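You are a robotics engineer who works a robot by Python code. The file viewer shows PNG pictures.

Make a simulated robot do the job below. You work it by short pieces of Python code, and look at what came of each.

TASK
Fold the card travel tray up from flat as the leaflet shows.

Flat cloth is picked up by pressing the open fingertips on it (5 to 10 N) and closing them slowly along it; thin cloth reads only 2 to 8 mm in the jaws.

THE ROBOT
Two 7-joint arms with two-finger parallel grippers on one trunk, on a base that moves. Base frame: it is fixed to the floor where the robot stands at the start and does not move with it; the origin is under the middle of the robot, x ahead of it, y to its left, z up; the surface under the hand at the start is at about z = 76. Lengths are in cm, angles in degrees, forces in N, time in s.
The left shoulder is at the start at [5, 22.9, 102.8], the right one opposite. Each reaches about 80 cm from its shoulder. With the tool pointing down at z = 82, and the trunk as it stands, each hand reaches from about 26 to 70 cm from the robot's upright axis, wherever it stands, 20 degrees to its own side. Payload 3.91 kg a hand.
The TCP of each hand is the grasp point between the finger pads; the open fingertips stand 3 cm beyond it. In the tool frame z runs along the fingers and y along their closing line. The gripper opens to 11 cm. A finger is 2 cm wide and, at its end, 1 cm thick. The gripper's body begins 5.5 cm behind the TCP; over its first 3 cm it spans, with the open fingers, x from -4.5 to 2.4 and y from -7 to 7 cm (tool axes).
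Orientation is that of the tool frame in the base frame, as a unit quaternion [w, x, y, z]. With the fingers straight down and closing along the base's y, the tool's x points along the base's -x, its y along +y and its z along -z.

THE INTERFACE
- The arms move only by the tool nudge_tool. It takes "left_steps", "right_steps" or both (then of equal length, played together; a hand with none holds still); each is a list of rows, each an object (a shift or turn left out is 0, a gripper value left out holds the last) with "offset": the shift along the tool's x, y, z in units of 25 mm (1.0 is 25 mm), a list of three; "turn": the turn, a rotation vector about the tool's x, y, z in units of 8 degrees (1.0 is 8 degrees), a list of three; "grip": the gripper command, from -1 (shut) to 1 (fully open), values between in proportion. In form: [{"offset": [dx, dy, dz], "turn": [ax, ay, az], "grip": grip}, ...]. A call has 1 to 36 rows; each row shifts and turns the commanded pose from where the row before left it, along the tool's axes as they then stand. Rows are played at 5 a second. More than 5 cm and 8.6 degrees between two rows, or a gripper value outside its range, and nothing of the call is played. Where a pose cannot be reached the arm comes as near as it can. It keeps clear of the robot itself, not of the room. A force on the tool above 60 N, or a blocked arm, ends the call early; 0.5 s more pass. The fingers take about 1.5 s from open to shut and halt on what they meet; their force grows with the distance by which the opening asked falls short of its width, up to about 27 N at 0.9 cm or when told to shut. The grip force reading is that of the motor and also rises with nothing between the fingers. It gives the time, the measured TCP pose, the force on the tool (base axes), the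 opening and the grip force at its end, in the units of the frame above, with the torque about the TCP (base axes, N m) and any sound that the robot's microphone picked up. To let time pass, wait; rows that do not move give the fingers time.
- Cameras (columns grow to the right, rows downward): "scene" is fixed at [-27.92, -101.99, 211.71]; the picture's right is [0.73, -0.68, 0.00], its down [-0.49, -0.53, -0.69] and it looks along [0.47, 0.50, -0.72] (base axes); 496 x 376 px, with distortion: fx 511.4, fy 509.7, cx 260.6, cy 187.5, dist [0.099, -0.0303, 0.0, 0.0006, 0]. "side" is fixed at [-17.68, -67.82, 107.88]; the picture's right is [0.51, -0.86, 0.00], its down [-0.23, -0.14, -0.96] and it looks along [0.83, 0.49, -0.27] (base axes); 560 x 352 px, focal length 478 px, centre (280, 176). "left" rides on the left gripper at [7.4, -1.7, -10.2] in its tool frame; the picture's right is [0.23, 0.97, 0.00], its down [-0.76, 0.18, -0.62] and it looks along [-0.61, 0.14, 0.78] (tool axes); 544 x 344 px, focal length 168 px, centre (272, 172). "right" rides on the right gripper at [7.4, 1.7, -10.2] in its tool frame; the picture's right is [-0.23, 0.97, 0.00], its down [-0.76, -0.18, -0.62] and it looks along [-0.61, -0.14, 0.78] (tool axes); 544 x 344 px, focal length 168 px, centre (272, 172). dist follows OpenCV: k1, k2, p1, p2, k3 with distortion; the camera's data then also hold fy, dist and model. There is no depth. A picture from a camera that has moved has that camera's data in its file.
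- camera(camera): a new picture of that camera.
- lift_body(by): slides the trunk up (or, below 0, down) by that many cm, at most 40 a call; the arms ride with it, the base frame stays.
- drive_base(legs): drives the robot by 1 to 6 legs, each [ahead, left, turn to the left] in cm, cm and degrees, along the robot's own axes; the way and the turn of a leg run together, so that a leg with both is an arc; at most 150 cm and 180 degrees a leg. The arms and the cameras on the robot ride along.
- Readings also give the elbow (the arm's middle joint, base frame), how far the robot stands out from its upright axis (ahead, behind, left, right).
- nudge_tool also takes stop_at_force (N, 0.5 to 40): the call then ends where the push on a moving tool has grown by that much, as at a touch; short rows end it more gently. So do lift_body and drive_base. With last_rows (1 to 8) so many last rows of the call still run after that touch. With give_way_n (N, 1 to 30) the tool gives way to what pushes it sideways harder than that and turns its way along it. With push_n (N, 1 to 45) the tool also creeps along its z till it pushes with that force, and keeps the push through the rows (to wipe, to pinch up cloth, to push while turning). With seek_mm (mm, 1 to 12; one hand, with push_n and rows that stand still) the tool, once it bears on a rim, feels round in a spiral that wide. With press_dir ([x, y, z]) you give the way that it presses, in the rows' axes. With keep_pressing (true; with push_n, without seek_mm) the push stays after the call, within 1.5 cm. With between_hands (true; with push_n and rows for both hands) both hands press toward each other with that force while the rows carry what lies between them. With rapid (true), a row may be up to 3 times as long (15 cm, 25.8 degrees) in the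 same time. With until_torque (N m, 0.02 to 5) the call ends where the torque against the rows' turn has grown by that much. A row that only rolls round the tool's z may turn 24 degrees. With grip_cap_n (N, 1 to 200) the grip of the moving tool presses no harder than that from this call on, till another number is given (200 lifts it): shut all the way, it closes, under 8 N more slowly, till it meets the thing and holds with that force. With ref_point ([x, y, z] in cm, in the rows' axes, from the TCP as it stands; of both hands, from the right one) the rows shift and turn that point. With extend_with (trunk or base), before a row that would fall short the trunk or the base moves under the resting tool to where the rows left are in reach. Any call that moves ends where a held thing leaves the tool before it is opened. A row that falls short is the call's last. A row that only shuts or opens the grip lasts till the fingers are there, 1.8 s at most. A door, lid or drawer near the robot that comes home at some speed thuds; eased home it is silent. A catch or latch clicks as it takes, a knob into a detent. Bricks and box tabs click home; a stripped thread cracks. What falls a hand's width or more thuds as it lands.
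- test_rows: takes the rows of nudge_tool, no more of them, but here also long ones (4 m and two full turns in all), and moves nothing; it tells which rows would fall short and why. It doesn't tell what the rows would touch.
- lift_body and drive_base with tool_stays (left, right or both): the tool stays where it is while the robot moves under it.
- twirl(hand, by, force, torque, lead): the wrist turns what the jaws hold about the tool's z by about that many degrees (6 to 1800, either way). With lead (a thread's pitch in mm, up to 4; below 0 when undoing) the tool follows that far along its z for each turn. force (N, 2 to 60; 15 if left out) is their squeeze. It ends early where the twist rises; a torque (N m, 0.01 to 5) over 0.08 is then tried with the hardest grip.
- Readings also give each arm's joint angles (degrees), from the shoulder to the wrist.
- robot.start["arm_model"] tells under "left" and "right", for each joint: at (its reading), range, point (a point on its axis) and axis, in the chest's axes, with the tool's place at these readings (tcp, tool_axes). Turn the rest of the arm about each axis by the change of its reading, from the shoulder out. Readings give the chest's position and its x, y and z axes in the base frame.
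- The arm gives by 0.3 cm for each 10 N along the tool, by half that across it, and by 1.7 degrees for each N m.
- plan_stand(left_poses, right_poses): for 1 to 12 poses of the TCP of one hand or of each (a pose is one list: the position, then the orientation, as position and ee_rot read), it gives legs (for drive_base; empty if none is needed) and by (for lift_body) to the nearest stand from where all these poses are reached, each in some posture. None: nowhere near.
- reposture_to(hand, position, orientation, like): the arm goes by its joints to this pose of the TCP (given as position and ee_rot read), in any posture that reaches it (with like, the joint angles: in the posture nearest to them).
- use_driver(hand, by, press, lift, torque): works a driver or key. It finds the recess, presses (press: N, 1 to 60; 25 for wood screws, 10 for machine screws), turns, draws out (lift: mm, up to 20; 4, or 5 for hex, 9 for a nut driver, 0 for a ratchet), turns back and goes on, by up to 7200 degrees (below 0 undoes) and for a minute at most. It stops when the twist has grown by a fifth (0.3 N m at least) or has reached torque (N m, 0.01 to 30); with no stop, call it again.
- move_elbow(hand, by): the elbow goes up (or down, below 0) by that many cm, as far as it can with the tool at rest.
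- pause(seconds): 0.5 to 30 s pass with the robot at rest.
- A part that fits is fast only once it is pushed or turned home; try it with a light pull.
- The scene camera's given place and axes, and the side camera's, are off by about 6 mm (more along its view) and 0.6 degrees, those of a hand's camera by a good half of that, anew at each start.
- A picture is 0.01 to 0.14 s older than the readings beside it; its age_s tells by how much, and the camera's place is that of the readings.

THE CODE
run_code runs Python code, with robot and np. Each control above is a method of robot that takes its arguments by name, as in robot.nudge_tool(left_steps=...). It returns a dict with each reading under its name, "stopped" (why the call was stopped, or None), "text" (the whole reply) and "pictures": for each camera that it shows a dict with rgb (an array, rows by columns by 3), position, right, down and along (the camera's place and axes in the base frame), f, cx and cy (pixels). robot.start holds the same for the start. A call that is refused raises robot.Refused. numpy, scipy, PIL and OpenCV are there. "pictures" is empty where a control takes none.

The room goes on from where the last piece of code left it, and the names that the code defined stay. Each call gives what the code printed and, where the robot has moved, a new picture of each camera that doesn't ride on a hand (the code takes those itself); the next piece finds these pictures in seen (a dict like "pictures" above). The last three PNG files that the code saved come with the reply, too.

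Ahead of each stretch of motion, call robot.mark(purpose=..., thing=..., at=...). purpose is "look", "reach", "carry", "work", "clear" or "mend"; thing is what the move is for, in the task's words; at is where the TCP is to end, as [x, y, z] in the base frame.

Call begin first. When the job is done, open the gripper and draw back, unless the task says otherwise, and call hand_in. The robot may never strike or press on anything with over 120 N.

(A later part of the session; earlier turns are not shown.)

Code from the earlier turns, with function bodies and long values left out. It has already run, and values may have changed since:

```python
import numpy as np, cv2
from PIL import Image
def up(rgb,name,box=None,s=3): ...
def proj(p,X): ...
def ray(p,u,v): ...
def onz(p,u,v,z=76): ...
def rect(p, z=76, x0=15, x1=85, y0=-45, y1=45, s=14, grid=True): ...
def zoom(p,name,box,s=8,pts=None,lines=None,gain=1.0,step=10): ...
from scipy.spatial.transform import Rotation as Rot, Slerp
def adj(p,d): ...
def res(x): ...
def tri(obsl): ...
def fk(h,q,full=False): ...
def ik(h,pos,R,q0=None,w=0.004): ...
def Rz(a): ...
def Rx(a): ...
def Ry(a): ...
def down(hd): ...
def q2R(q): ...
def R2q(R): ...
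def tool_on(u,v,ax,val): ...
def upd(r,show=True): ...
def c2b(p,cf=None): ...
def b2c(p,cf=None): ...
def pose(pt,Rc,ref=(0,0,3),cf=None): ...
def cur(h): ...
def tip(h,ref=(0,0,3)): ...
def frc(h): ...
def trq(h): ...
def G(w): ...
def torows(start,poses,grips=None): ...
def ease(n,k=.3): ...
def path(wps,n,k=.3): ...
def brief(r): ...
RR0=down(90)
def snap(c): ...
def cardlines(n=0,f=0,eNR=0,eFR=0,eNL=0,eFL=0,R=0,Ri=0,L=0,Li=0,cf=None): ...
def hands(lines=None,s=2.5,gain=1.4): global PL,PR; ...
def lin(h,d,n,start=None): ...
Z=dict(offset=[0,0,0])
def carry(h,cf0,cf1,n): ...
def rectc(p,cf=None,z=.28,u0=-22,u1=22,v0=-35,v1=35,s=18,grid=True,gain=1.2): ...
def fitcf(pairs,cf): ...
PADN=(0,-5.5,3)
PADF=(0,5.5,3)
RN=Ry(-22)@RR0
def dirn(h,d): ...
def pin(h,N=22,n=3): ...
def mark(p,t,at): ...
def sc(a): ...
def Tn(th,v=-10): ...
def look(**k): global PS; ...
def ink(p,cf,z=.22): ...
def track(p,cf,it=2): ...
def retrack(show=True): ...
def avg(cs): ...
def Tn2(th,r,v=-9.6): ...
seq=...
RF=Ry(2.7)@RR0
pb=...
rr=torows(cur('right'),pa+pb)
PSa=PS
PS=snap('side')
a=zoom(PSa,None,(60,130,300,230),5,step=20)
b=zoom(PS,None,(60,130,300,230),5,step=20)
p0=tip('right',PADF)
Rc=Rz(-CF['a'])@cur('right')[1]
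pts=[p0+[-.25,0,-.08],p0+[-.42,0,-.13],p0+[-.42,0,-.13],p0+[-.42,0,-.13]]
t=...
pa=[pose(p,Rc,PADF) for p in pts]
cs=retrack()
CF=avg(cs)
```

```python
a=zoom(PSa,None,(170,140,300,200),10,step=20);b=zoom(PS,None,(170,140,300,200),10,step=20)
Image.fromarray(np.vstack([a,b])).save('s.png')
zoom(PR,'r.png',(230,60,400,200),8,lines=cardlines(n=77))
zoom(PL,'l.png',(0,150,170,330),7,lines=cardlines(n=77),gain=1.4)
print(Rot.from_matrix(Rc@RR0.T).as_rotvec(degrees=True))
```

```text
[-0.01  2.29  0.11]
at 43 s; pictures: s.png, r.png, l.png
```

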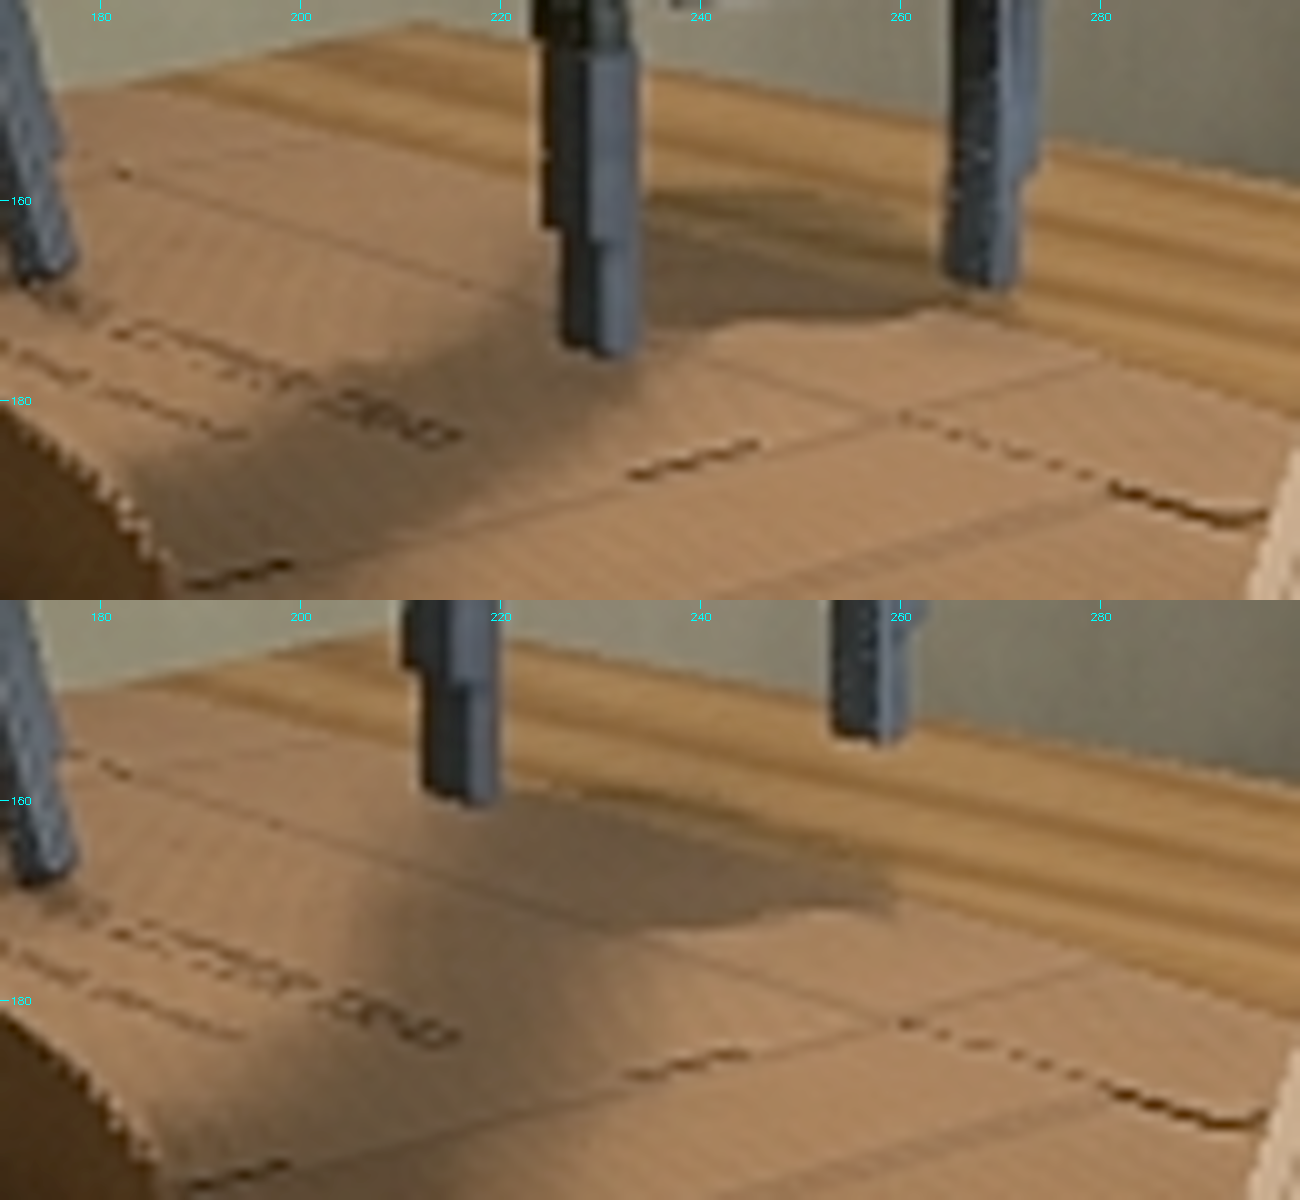

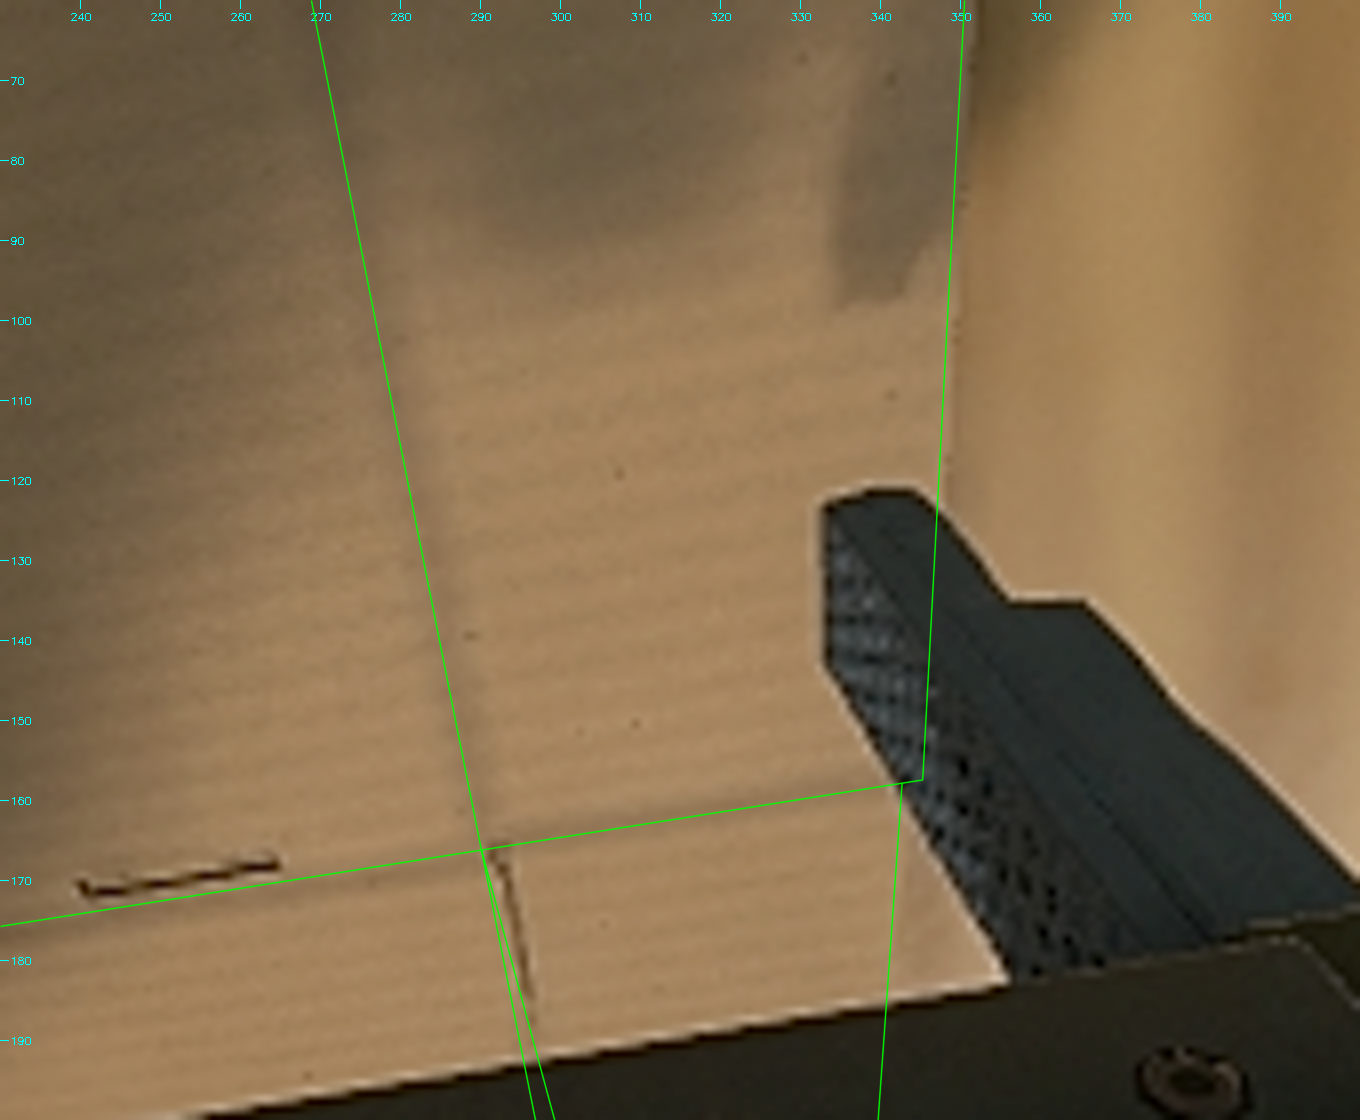

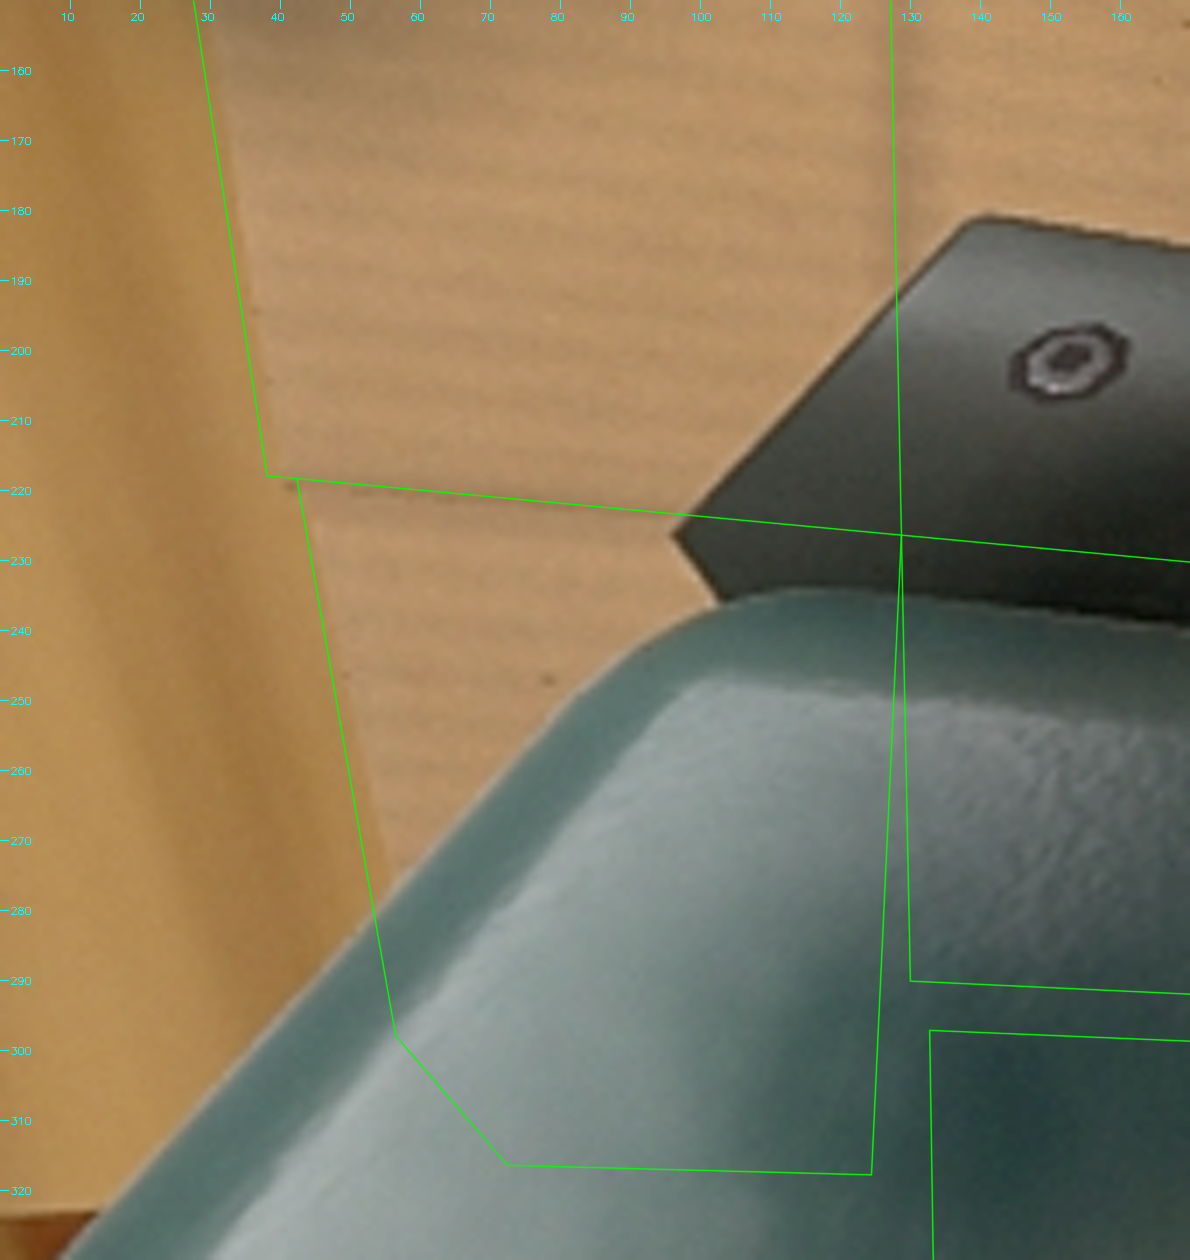

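```python
RF=Ry(3.2)@RR0
pa=path([cur('right'),pose((18.8,-9.5,2.2),RF,PADF),pose((19.35,-9.5,.15),RF,PADF)],6)
mark('mend','far long wall of the card travel tray',pa[-1][0])
brief(robot.nudge_tool(right_steps=torows(cur('right'),pa)))
p0=tip('right',PADF); print(p0)
brief(robot.nudge_tool(right_steps=[Z]*3+lin('right',(18.4-p0[0],0,0),4)+[Z]*2,push_n=4,press_dir=dirn('right',(0,0,-1))))
hands(); cs=retrack(); CF=avg(cs); print(tip('right',PADF),Rot.from_matrix(Rz(-CF['a'])@cur('right')[1]@RR0.T).as_rotvec(degrees=True))
zoom(PR,'r.png',(180,80,380,200),7,lines=cardlines(n=77),gain=1.5)
PS=snap('side');zoom(PS,'s.png',(200,140,300,200),12,step=20)
```

```text
clock: 44.3|right joints allow a turn about the tool's z of: [230.0, -110.0] stopped: None
  left tip [-0.39  6.99  0.59] F [-8.06  5.17 34.9 ] T [ 0.    0.38 -0.11] open 6.33 elb [-22.  36.  25.] q [  89   32 -100   86  -70   63  -52]
  right tip [13.89 -9.55  0.37] F [-1.36  0.    1.  ] T [-0.07 -0.03 -0.01] open 11.0 elb [-10. -25.  26.] q [  88    7 -100   35  -80   86  -55]
[19.38 -9.58  0.08]
clock: 46.3|right joints allow a turn about the tool's z of: [220.0, -120.0] stopped: None
  left tip [-0.38  6.99  0.59] F [-6.82  4.19 34.6 ] T [ 0.01  0.38 -0.14] open 6.33 elb [-22.  36.  25.] q [  89   32 -100   86  -70   63  -52]
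  right tip [13.39 -9.47  0.18] F [7.49 0.82 4.  ] T [-0.   -0.47  0.07] open 11.01 elb [-10. -26.  26.] q [  89    9 -100   41  -81   84  -52]
track [-0.05  0.04  0.  ] -0.09 q 0.98
track [ 0.15 -0.09  0.  ] 0.26 q 0.92
[18.83 -9.5  -0.04] [-0.01  2.29 -0.37]
at 46 s; pictures: scene, side, l.png, r.png, s.png
```

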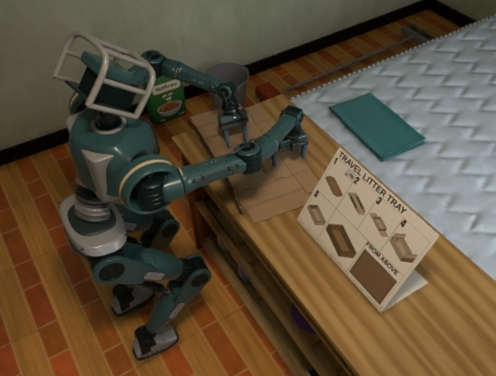

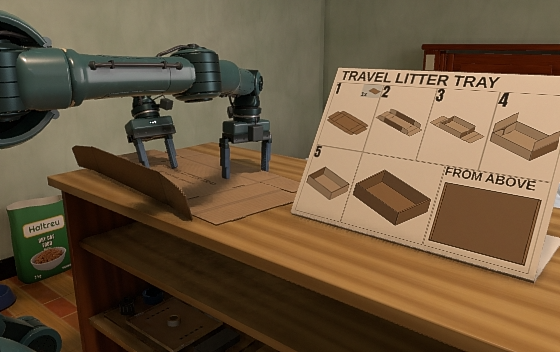

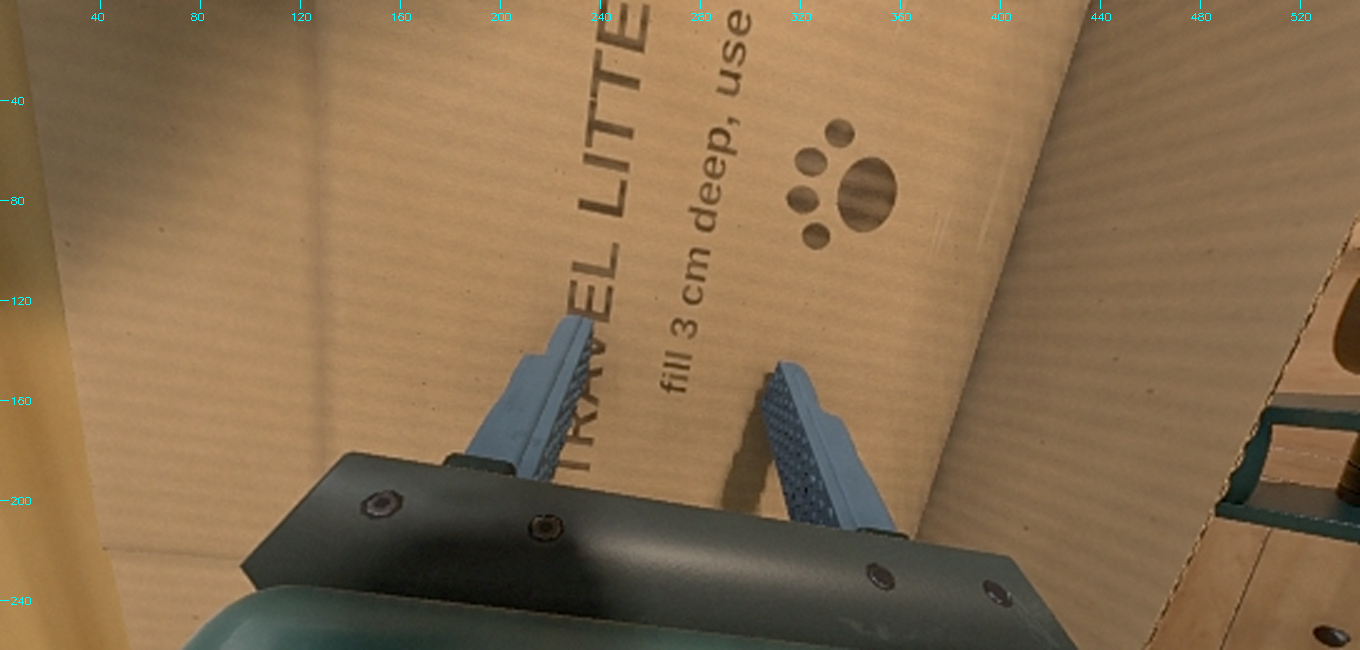

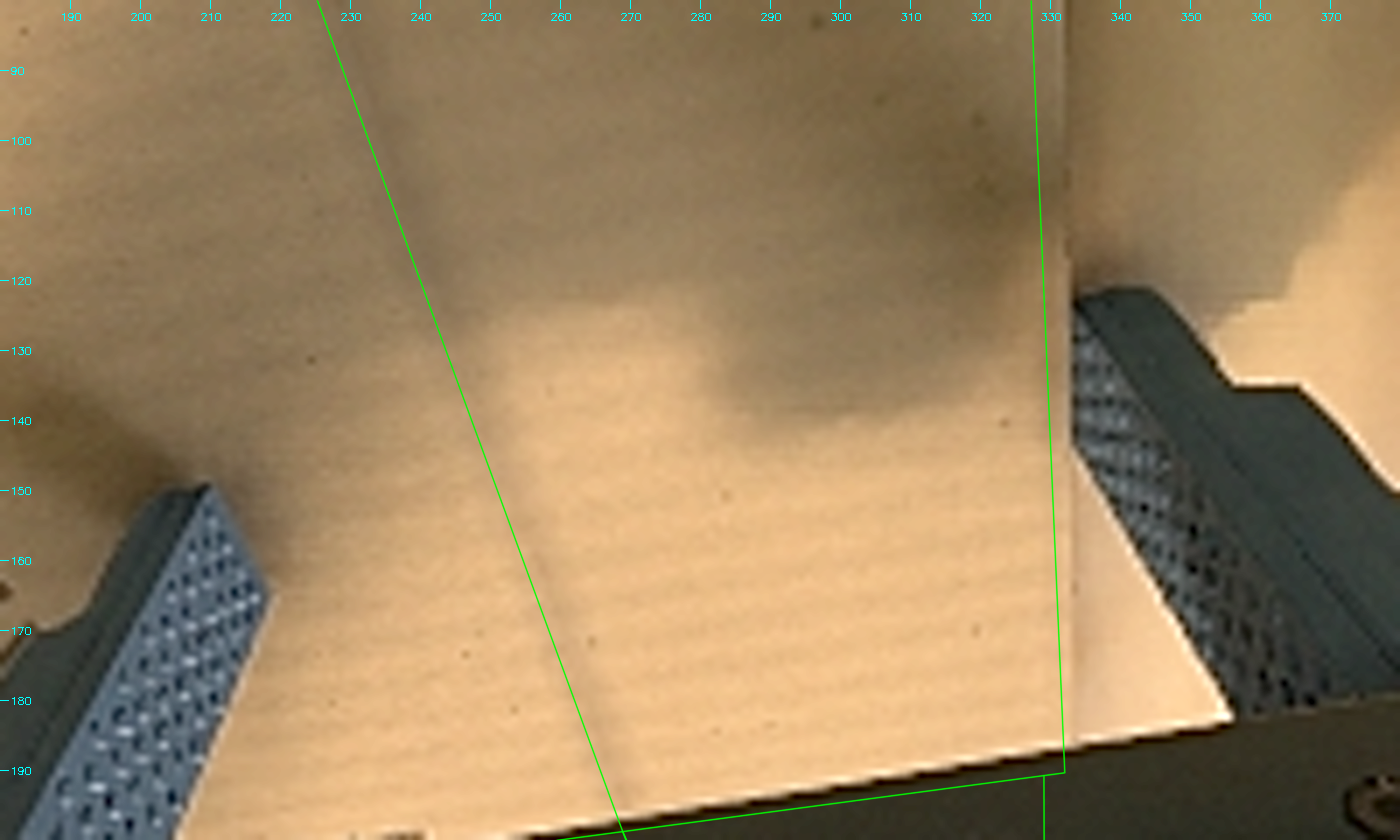

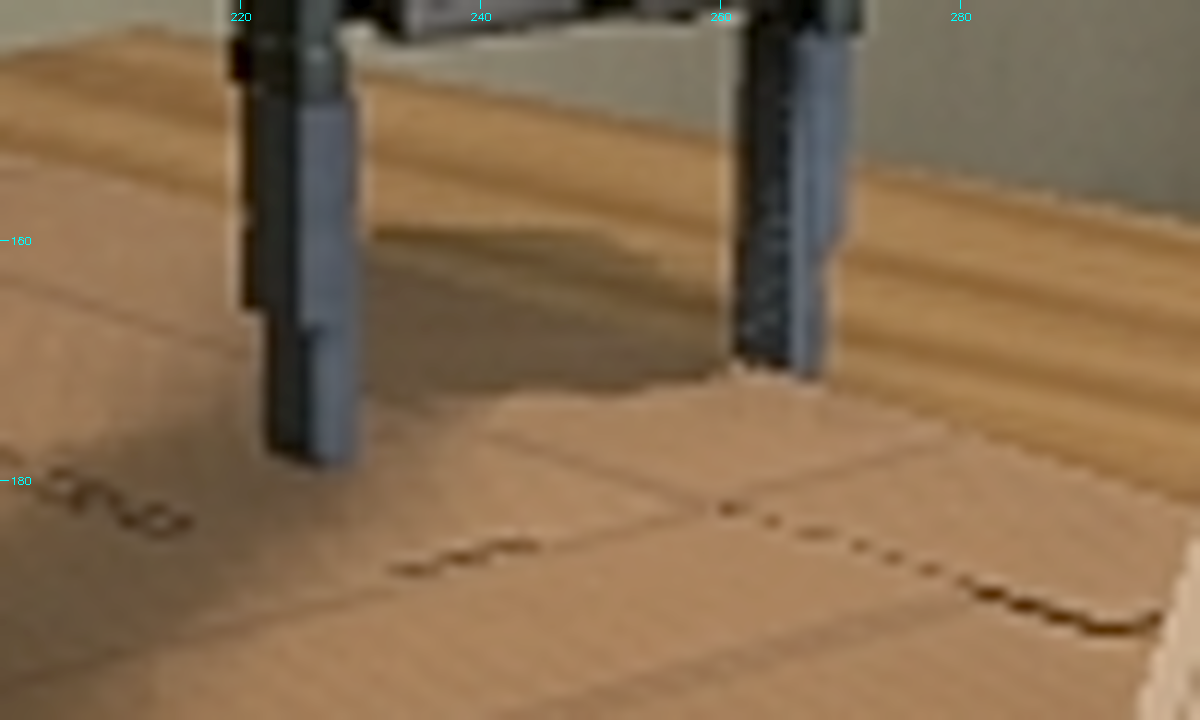

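```python
p0=tip('right',PADF); Rc=Rz(-CF['a'])@cur('right')[1]
pts=[p0+[-.27,0,0]]
for t,dz in ((0,.15),(3,.3),(8,.35),(14,.4),(20,.4),(24,.4)):
    s_,c_=sc(t); pts.append(p0+[-.3+7.2*(c_-1),0,7.2*s_+dz])
pa=[pose(p,Rc,PADF) for p in pts]
mark('work','far long wall of the card travel tray',pa[-1][0])
brief(robot.nudge_tool(right_steps=torows(cur('right'),pa)))
hands(); cs=retrack(); CF=avg(cs); print(tip('right',PADF))
zoom(PR,'r.png',(180,80,380,200),7,lines=cardlines(n=77,f=24),gain=1.5)
PS=snap('side');zoom(PS,'s.png',(170,120,310,210),9,step=20,lines=cardlines(n=77,f=24))
```

```text
clock: 47.4|right joints allow a turn about the tool's z of: [220.0, -120.0]|stops so far: 1, the hardest at 77 N|stopped in row 4 (left hand): the force on the tool passed its limit at 77 N (the readings are from after the stop); the commanded pose is now the measured one stopped: stopped in row 4 (left hand): the force on the tool passed its limit at 77 N (the readings are from after the stop); the commanded pose is now the measured one
  left tip [-0.37  7.02  0.74] F [-0.16  2.25  4.2 ] T [ 0.02  0.11 -0.06] open 6.36 elb [-22.  36.  25.] q [ 89  32 -99  86 -70  63 -52]
  right tip [13.22 -9.46  0.29] F [-2.79 -0.11  2.3 ] T [ 0.03 -0.06  0.01] open 10.97 elb [-10. -27.  26.] q [  89   11 -100   43  -82   84  -50]
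track [-0.2  -0.02  0.  ] -0.48 q 0.99
track [-0.22 -0.05  0.  ] -0.36 q 0.92
[18.99 -9.32  0.1 ]
at 47 s; hardest force stop 77 N; pictures: scene, side, l.png, r.png, s.png
```

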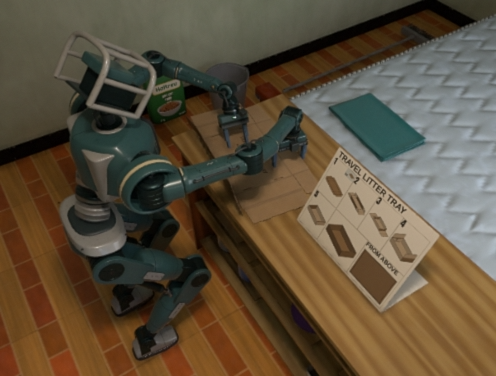

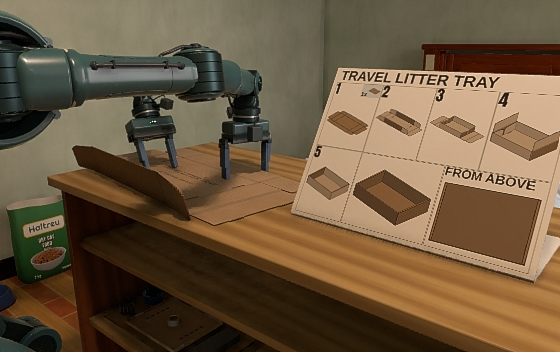

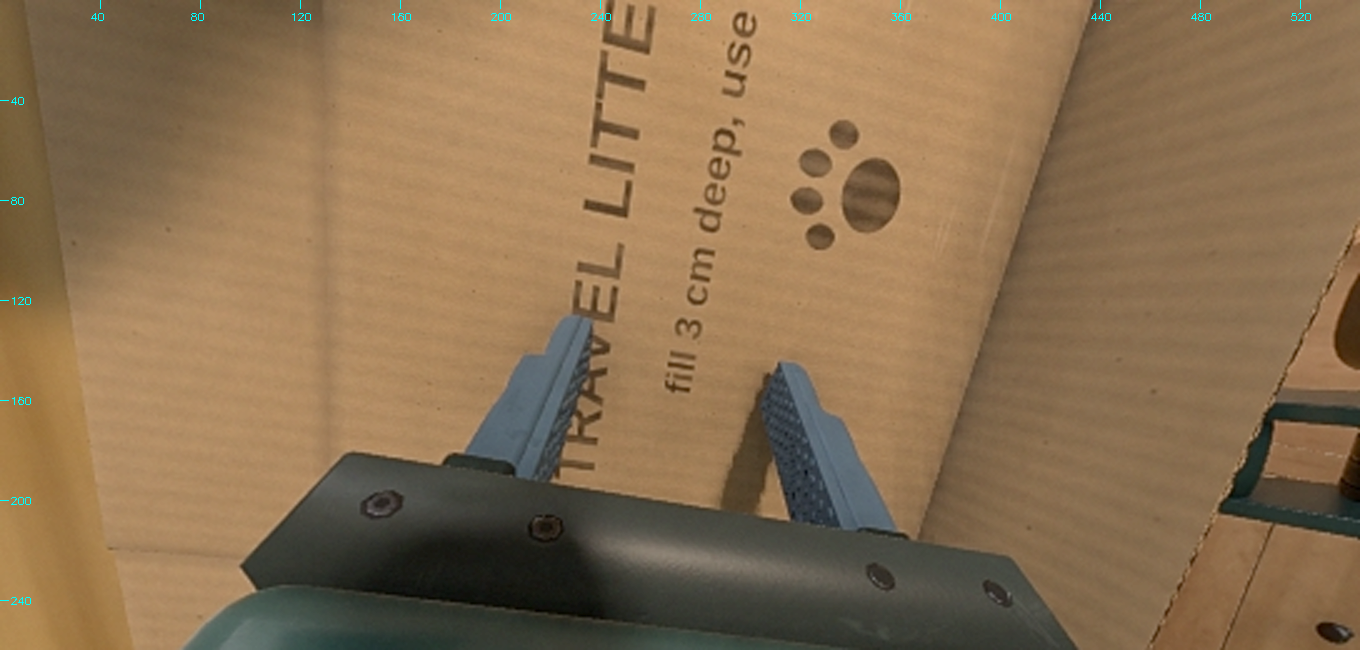

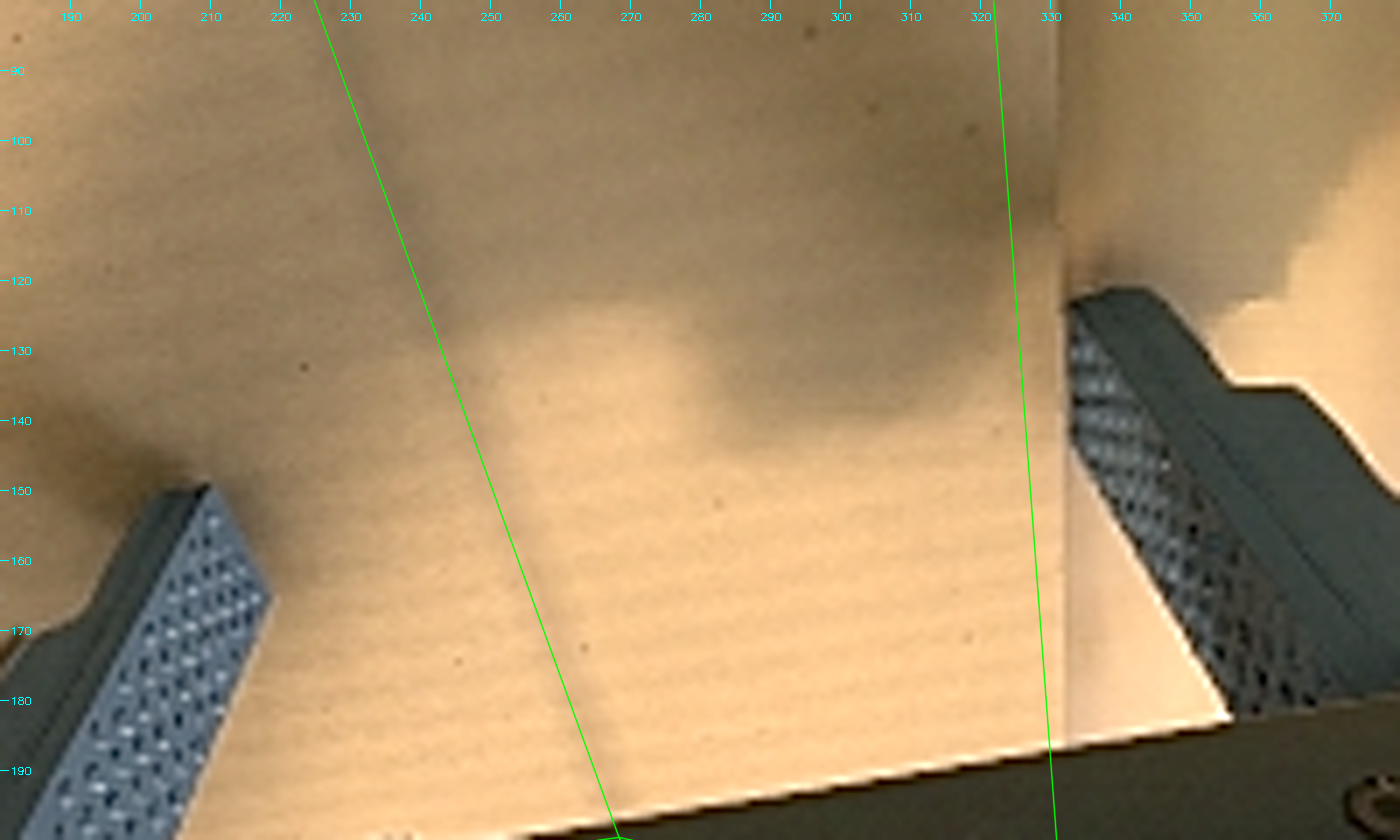

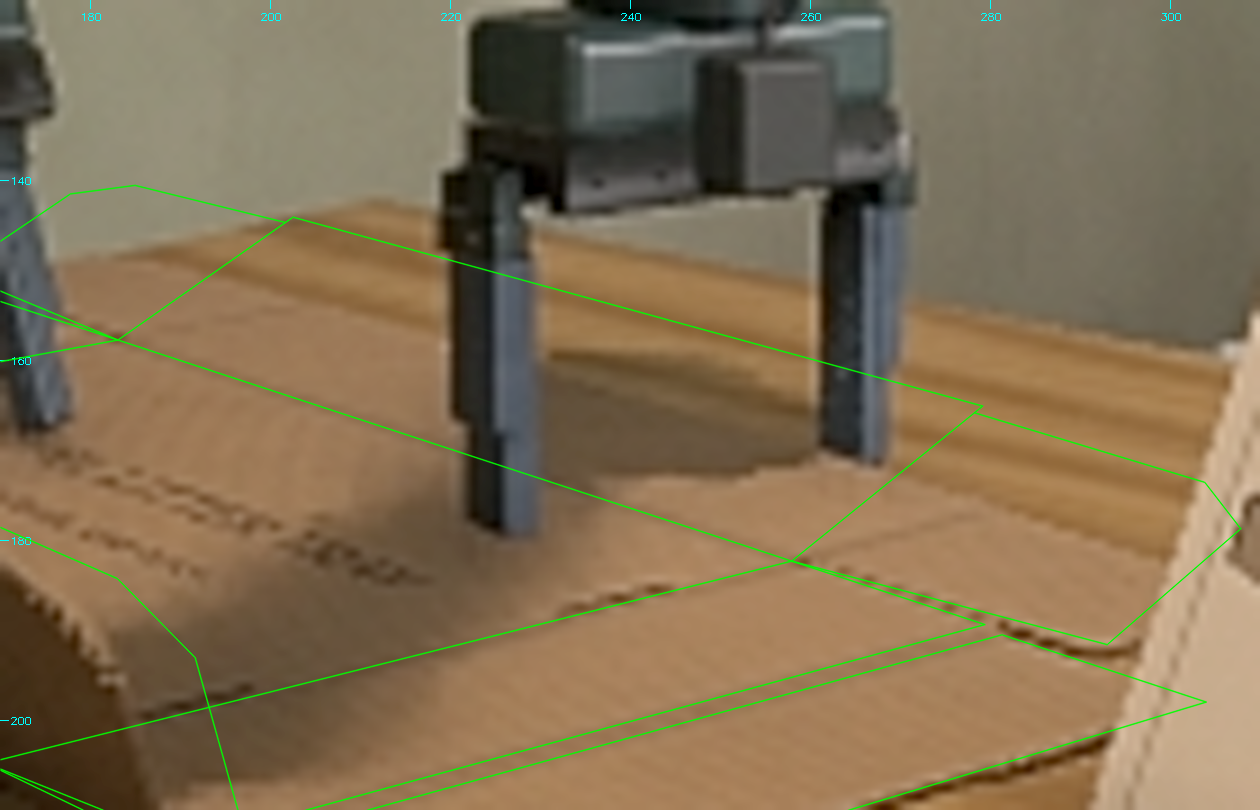

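```python
RLv=down(-90)
pl=path([cur('left'),pose((-1,5.8,1.8),Rx(-22)@RLv),pose((-4.9,-2.3,1.4),Rx(-2)@RLv),pose((-5.3,-3,.45),RLv)],9)
rl=torows(cur('left'),pl); t=robot.test_rows(left_steps=rl)['text']; print(t)
if t.startswith('every'):
    mark('mend','floor of the card travel tray (hold down)',pl[-1][0])
    brief(robot.nudge_tool(left_steps=rl))
    pin('left',21,4)
    hands(); cs=retrack(); CF=avg(cs); print(tip('right',PADF),Rot.from_matrix(Rz(-CF['a'])@cur('right')[1]@RR0.T).as_rotvec(degrees=True))
    look(n=77)
```

```text
every row is in reach
clock: 49.5|left joints allow a turn about the tool's z of: [150.0, -210.0]|stops so far: 1, the hardest at 77 N stopped: None
  left tip [-5.3  -3.12  0.32] F [0.18 1.1  2.4 ] T [ 0.03  0.09 -0.06] open 6.33 elb [-16.  23.  30.] q [  98    6 -108   87  -81   74  -18]
  right tip [13.63 -9.34  0.16] F [-1.75 -0.76  1.3 ] T [-0.01 -0.06 -0.03] open 10.96 elb [-10. -27.  26.] q [  89   10 -100   43  -82   84  -51]
clock: 50.5|left joints allow a turn about the tool's z of: [150.0, -210.0]|stops so far: 1, the hardest at 77 N stopped: None
  left tip [-5.31 -3.11  0.3 ] F [-2.45  2.48 21.2 ] T [ 0.11  0.2  -0.04] open 6.33 elb [-17.  23.  30.] q [  98    6 -108   87  -81   74  -19]
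  right tip [13.61 -9.34  0.15] F [ 0.78 -0.49  0.3 ] T [-0.01 -0.14 -0.04] open 10.99 elb [-10. -27.  26.] q [  89   10 -100   43  -82   84  -51]
track [-0.02  0.17  0.  ] 0.09 q 0.97
track [0.15 0.11 0.  ] 0.18 q 0.84
[19.02 -9.53 -0.05] [-0.15  2.11 -0.24]
at 51 s; pictures: scene, side, l.png, r.png, s.png
```

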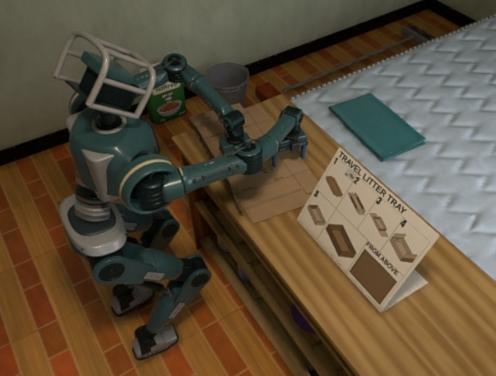

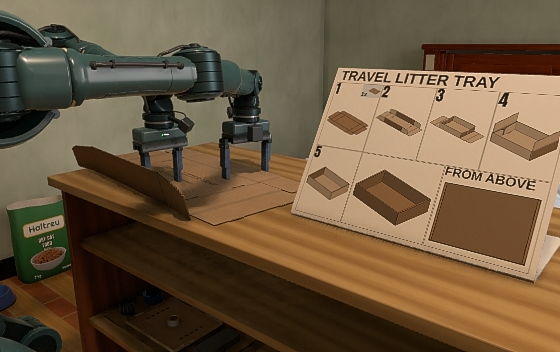

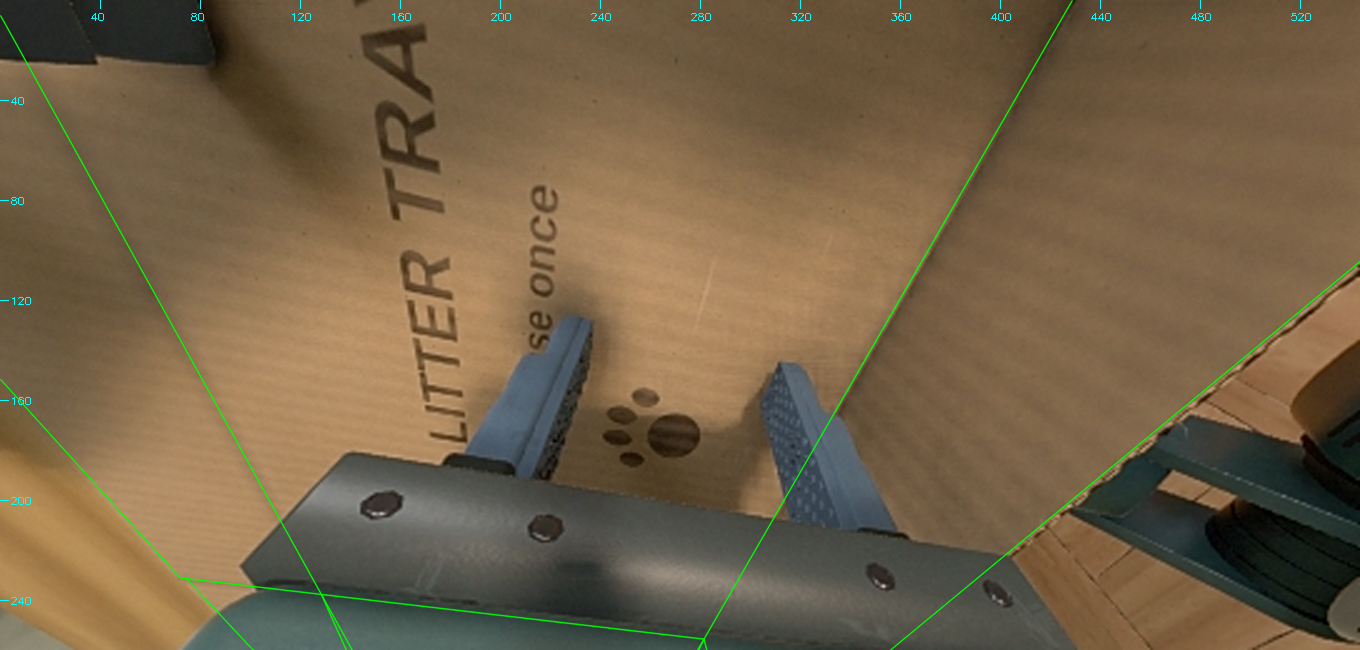

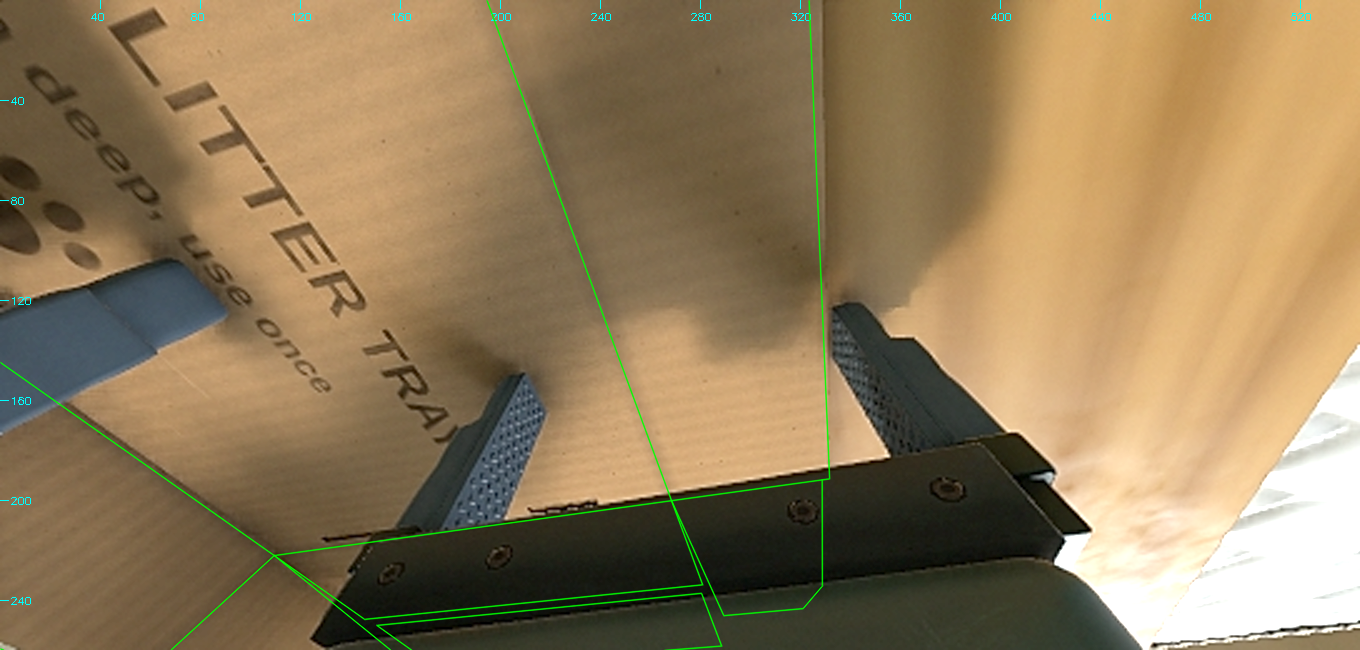

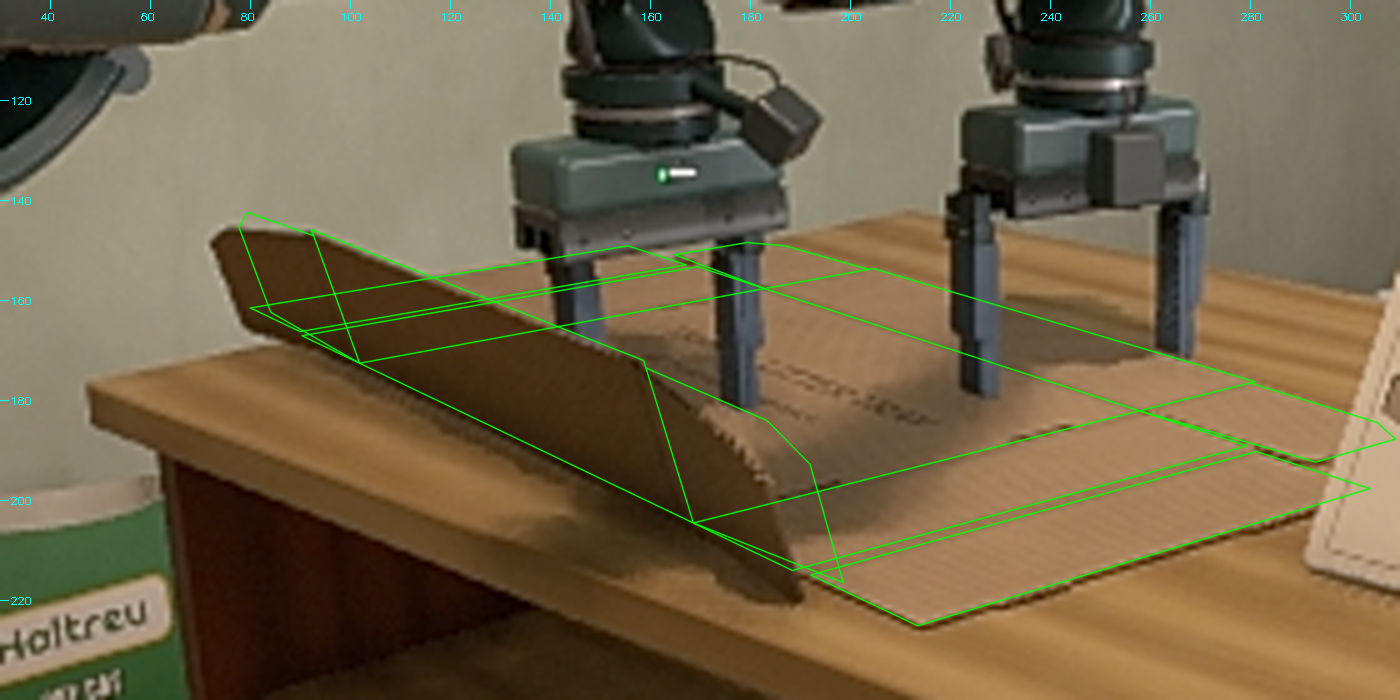

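```python
p0=tip('right',PADF); Rc=Rz(-CF['a'])@cur('right')[1]
pa=[pose(p0+[-.25,0,-.04],Ry(.6)@Rc,PADF),pose(p0+[-.5,0,-.12],Ry(1.1)@Rc,PADF),pose(p0+[-.72,0,-.2],Ry(1.2)@Rc,PADF)]
mark('work','far long wall of the card travel tray',pa[-1][0])
brief(robot.nudge_tool(right_steps=torows(cur('right'),pa)))
hands(); cs=retrack(); CF=avg(cs); print(tip('right',PADF),Rot.from_matrix(Rz(-CF['a'])@cur('right')[1]@RR0.T).as_rotvec(degrees=True))
zoom(PR,'r.png',(180,80,380,200),7,gain=1.5)
```

```text
clock: 51.6|right joints allow a turn about the tool's z of: [220.0, -120.0]|stops so far: 1, the hardest at 77 N stopped: None
  left tip [-5.4  -3.28  0.3 ] F [-2.82  2.69 22.2 ] T [ 0.08  0.2  -0.13] open 6.35 elb [-16.  24.  30.] q [  98    6 -108   87  -81   74  -19]
  right tip [13.11 -9.67  0.29] F [9.84 0.   1.9 ] T [ 0.06 -0.4  -0.02] open 10.99 elb [-10. -27.  26.] q [  89   11 -100   44  -81   84  -50]
track [-0.23 -0.    0.  ] -0.21 q 0.97
track [-0.36 -0.13  0.  ] -0.36 q 0.95
[18.95 -9.55  0.07] [-0.02  2.29 -0.12]
at 52 s; pictures: scene, side, l.png, r.png
```

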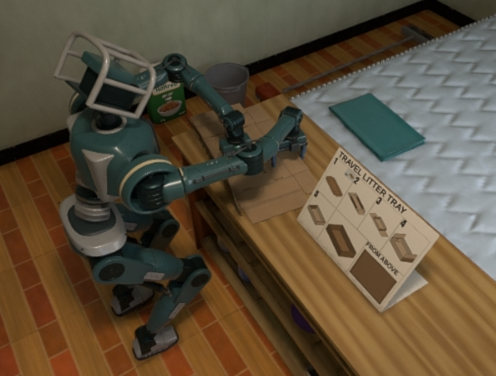

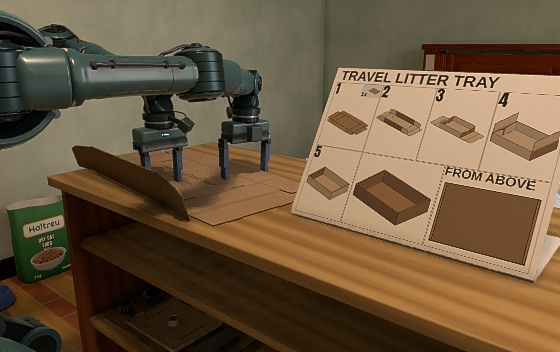

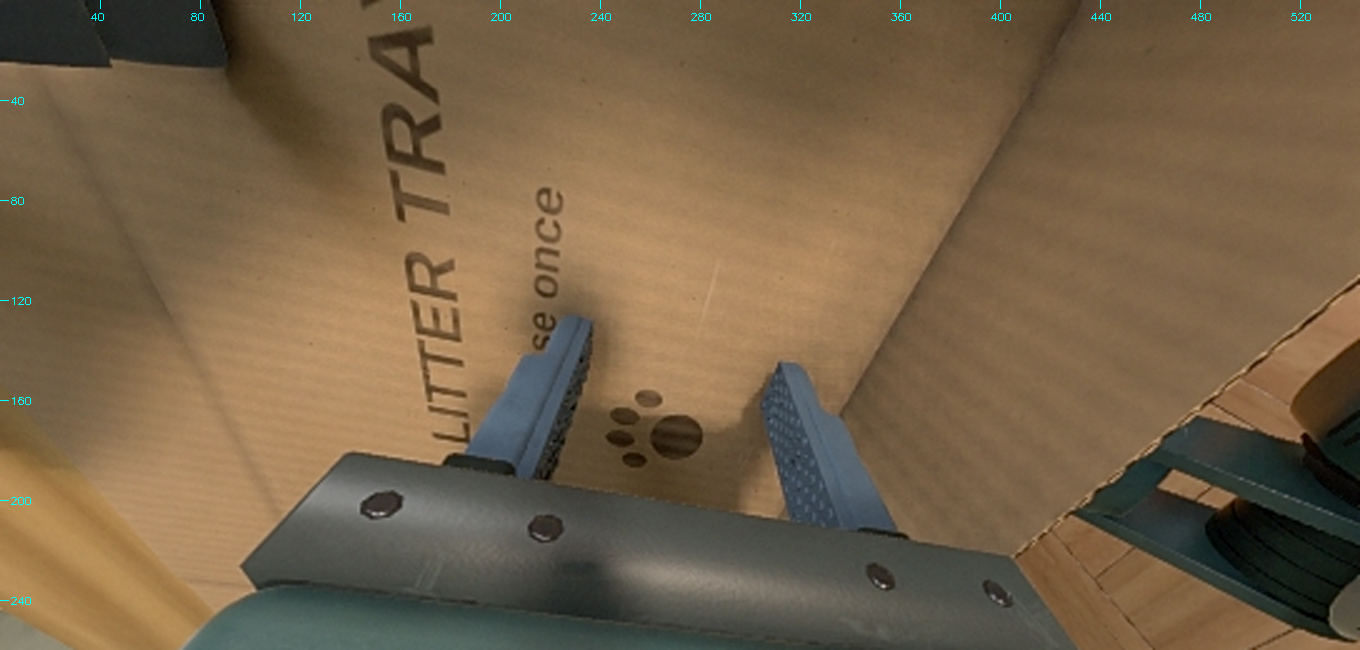

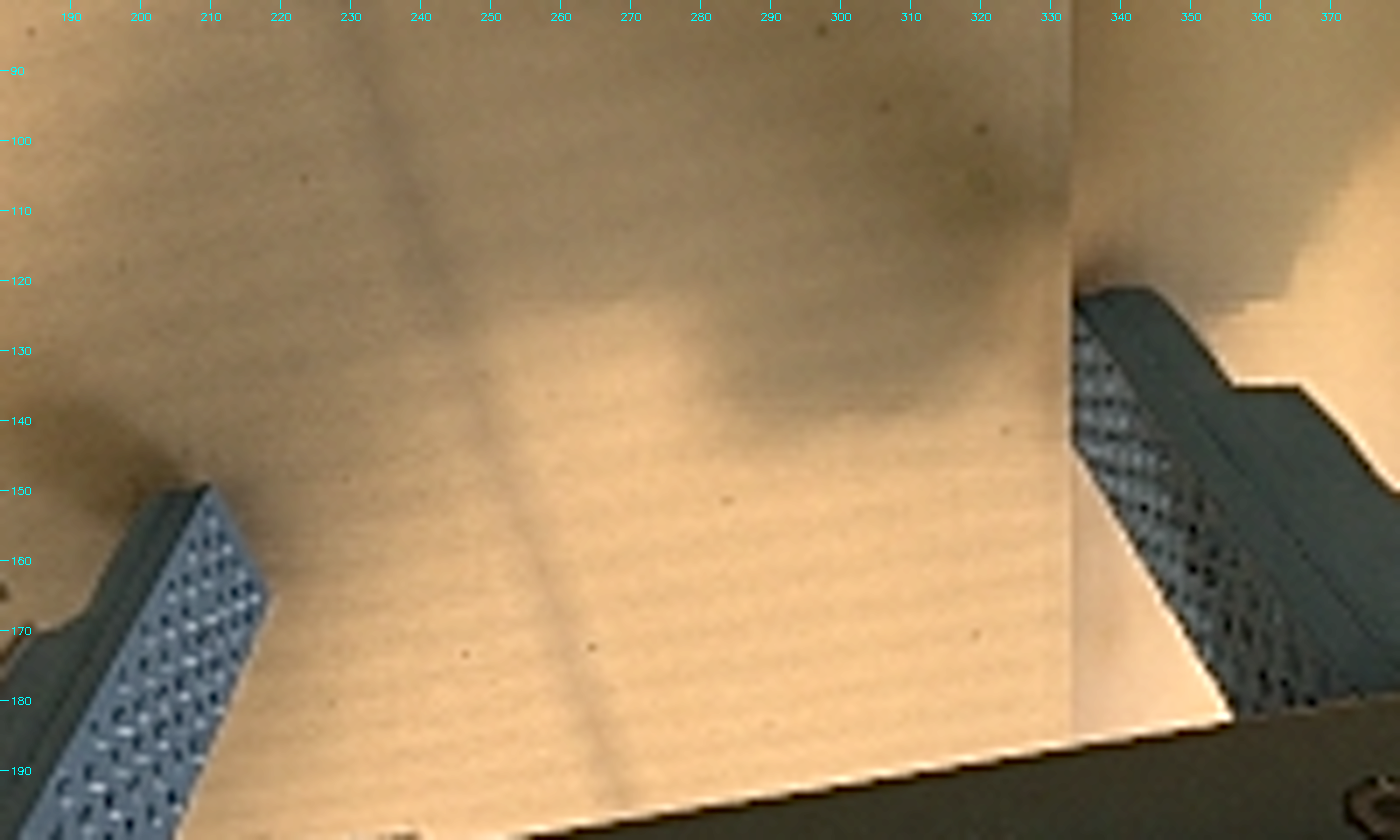

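```python
p0=tip('right',PADF); Rc=Rz(-CF['a'])@cur('right')[1]
pts=[]
for t,dz,du in ((1,.1,-.03),(4,.2,-.06),(9,.25,-.1),(15,.25,-.14),(21,.2,-.17),(25,.15,-.2)):
    s_,c_=sc(t); pts.append(p0+[du+7.2*(c_-1),0,7.2*s_+dz])
pa=[pose(p,Rc,PADF) for p in pts]
mark('work','far long wall of the card travel tray',pa[-1][0])
brief(robot.nudge_tool(right_steps=torows(cur('right'),pa)))
hands(); cs=retrack(); CF=avg(cs); print(tip('right',PADF))
zoom(PR,'r.png',(180,80,380,200),7,lines=cardlines(n=77,f=24),gain=1.5)
PS=snap('side');zoom(PS,'s.png',(170,120,310,210),9,step=20,lines=cardlines(n=77,f=24))
```

```text
clock: 53.2|right joints allow a turn about the tool's z of: [220.0, -120.0]|stops so far: 1, the hardest at 77 N stopped: None
  left tip [-5.22 -3.21  0.23] F [-6.11  3.43 21.4 ] T [ 0.06  0.15 -0.17] open 6.34 elb [-16.  24.  30.] q [  98    6 -108   87  -81   74  -19]
  right tip [12.72 -9.62  3.15] F [12.69 -1.36 -1.5 ] T [-0.05 -0.29 -0.09] open 10.99 elb [ -9. -28.  28.] q [  92   13 -100   49  -81   87  -47]
track [-0.07 -0.15  0.  ] -0.35 q 0.95
track [-0.23 -0.21  0.  ] -0.4 q 0.95
[18.42 -9.36  2.91]
at 53 s; pictures: scene, side, l.png, r.png, s.png
```

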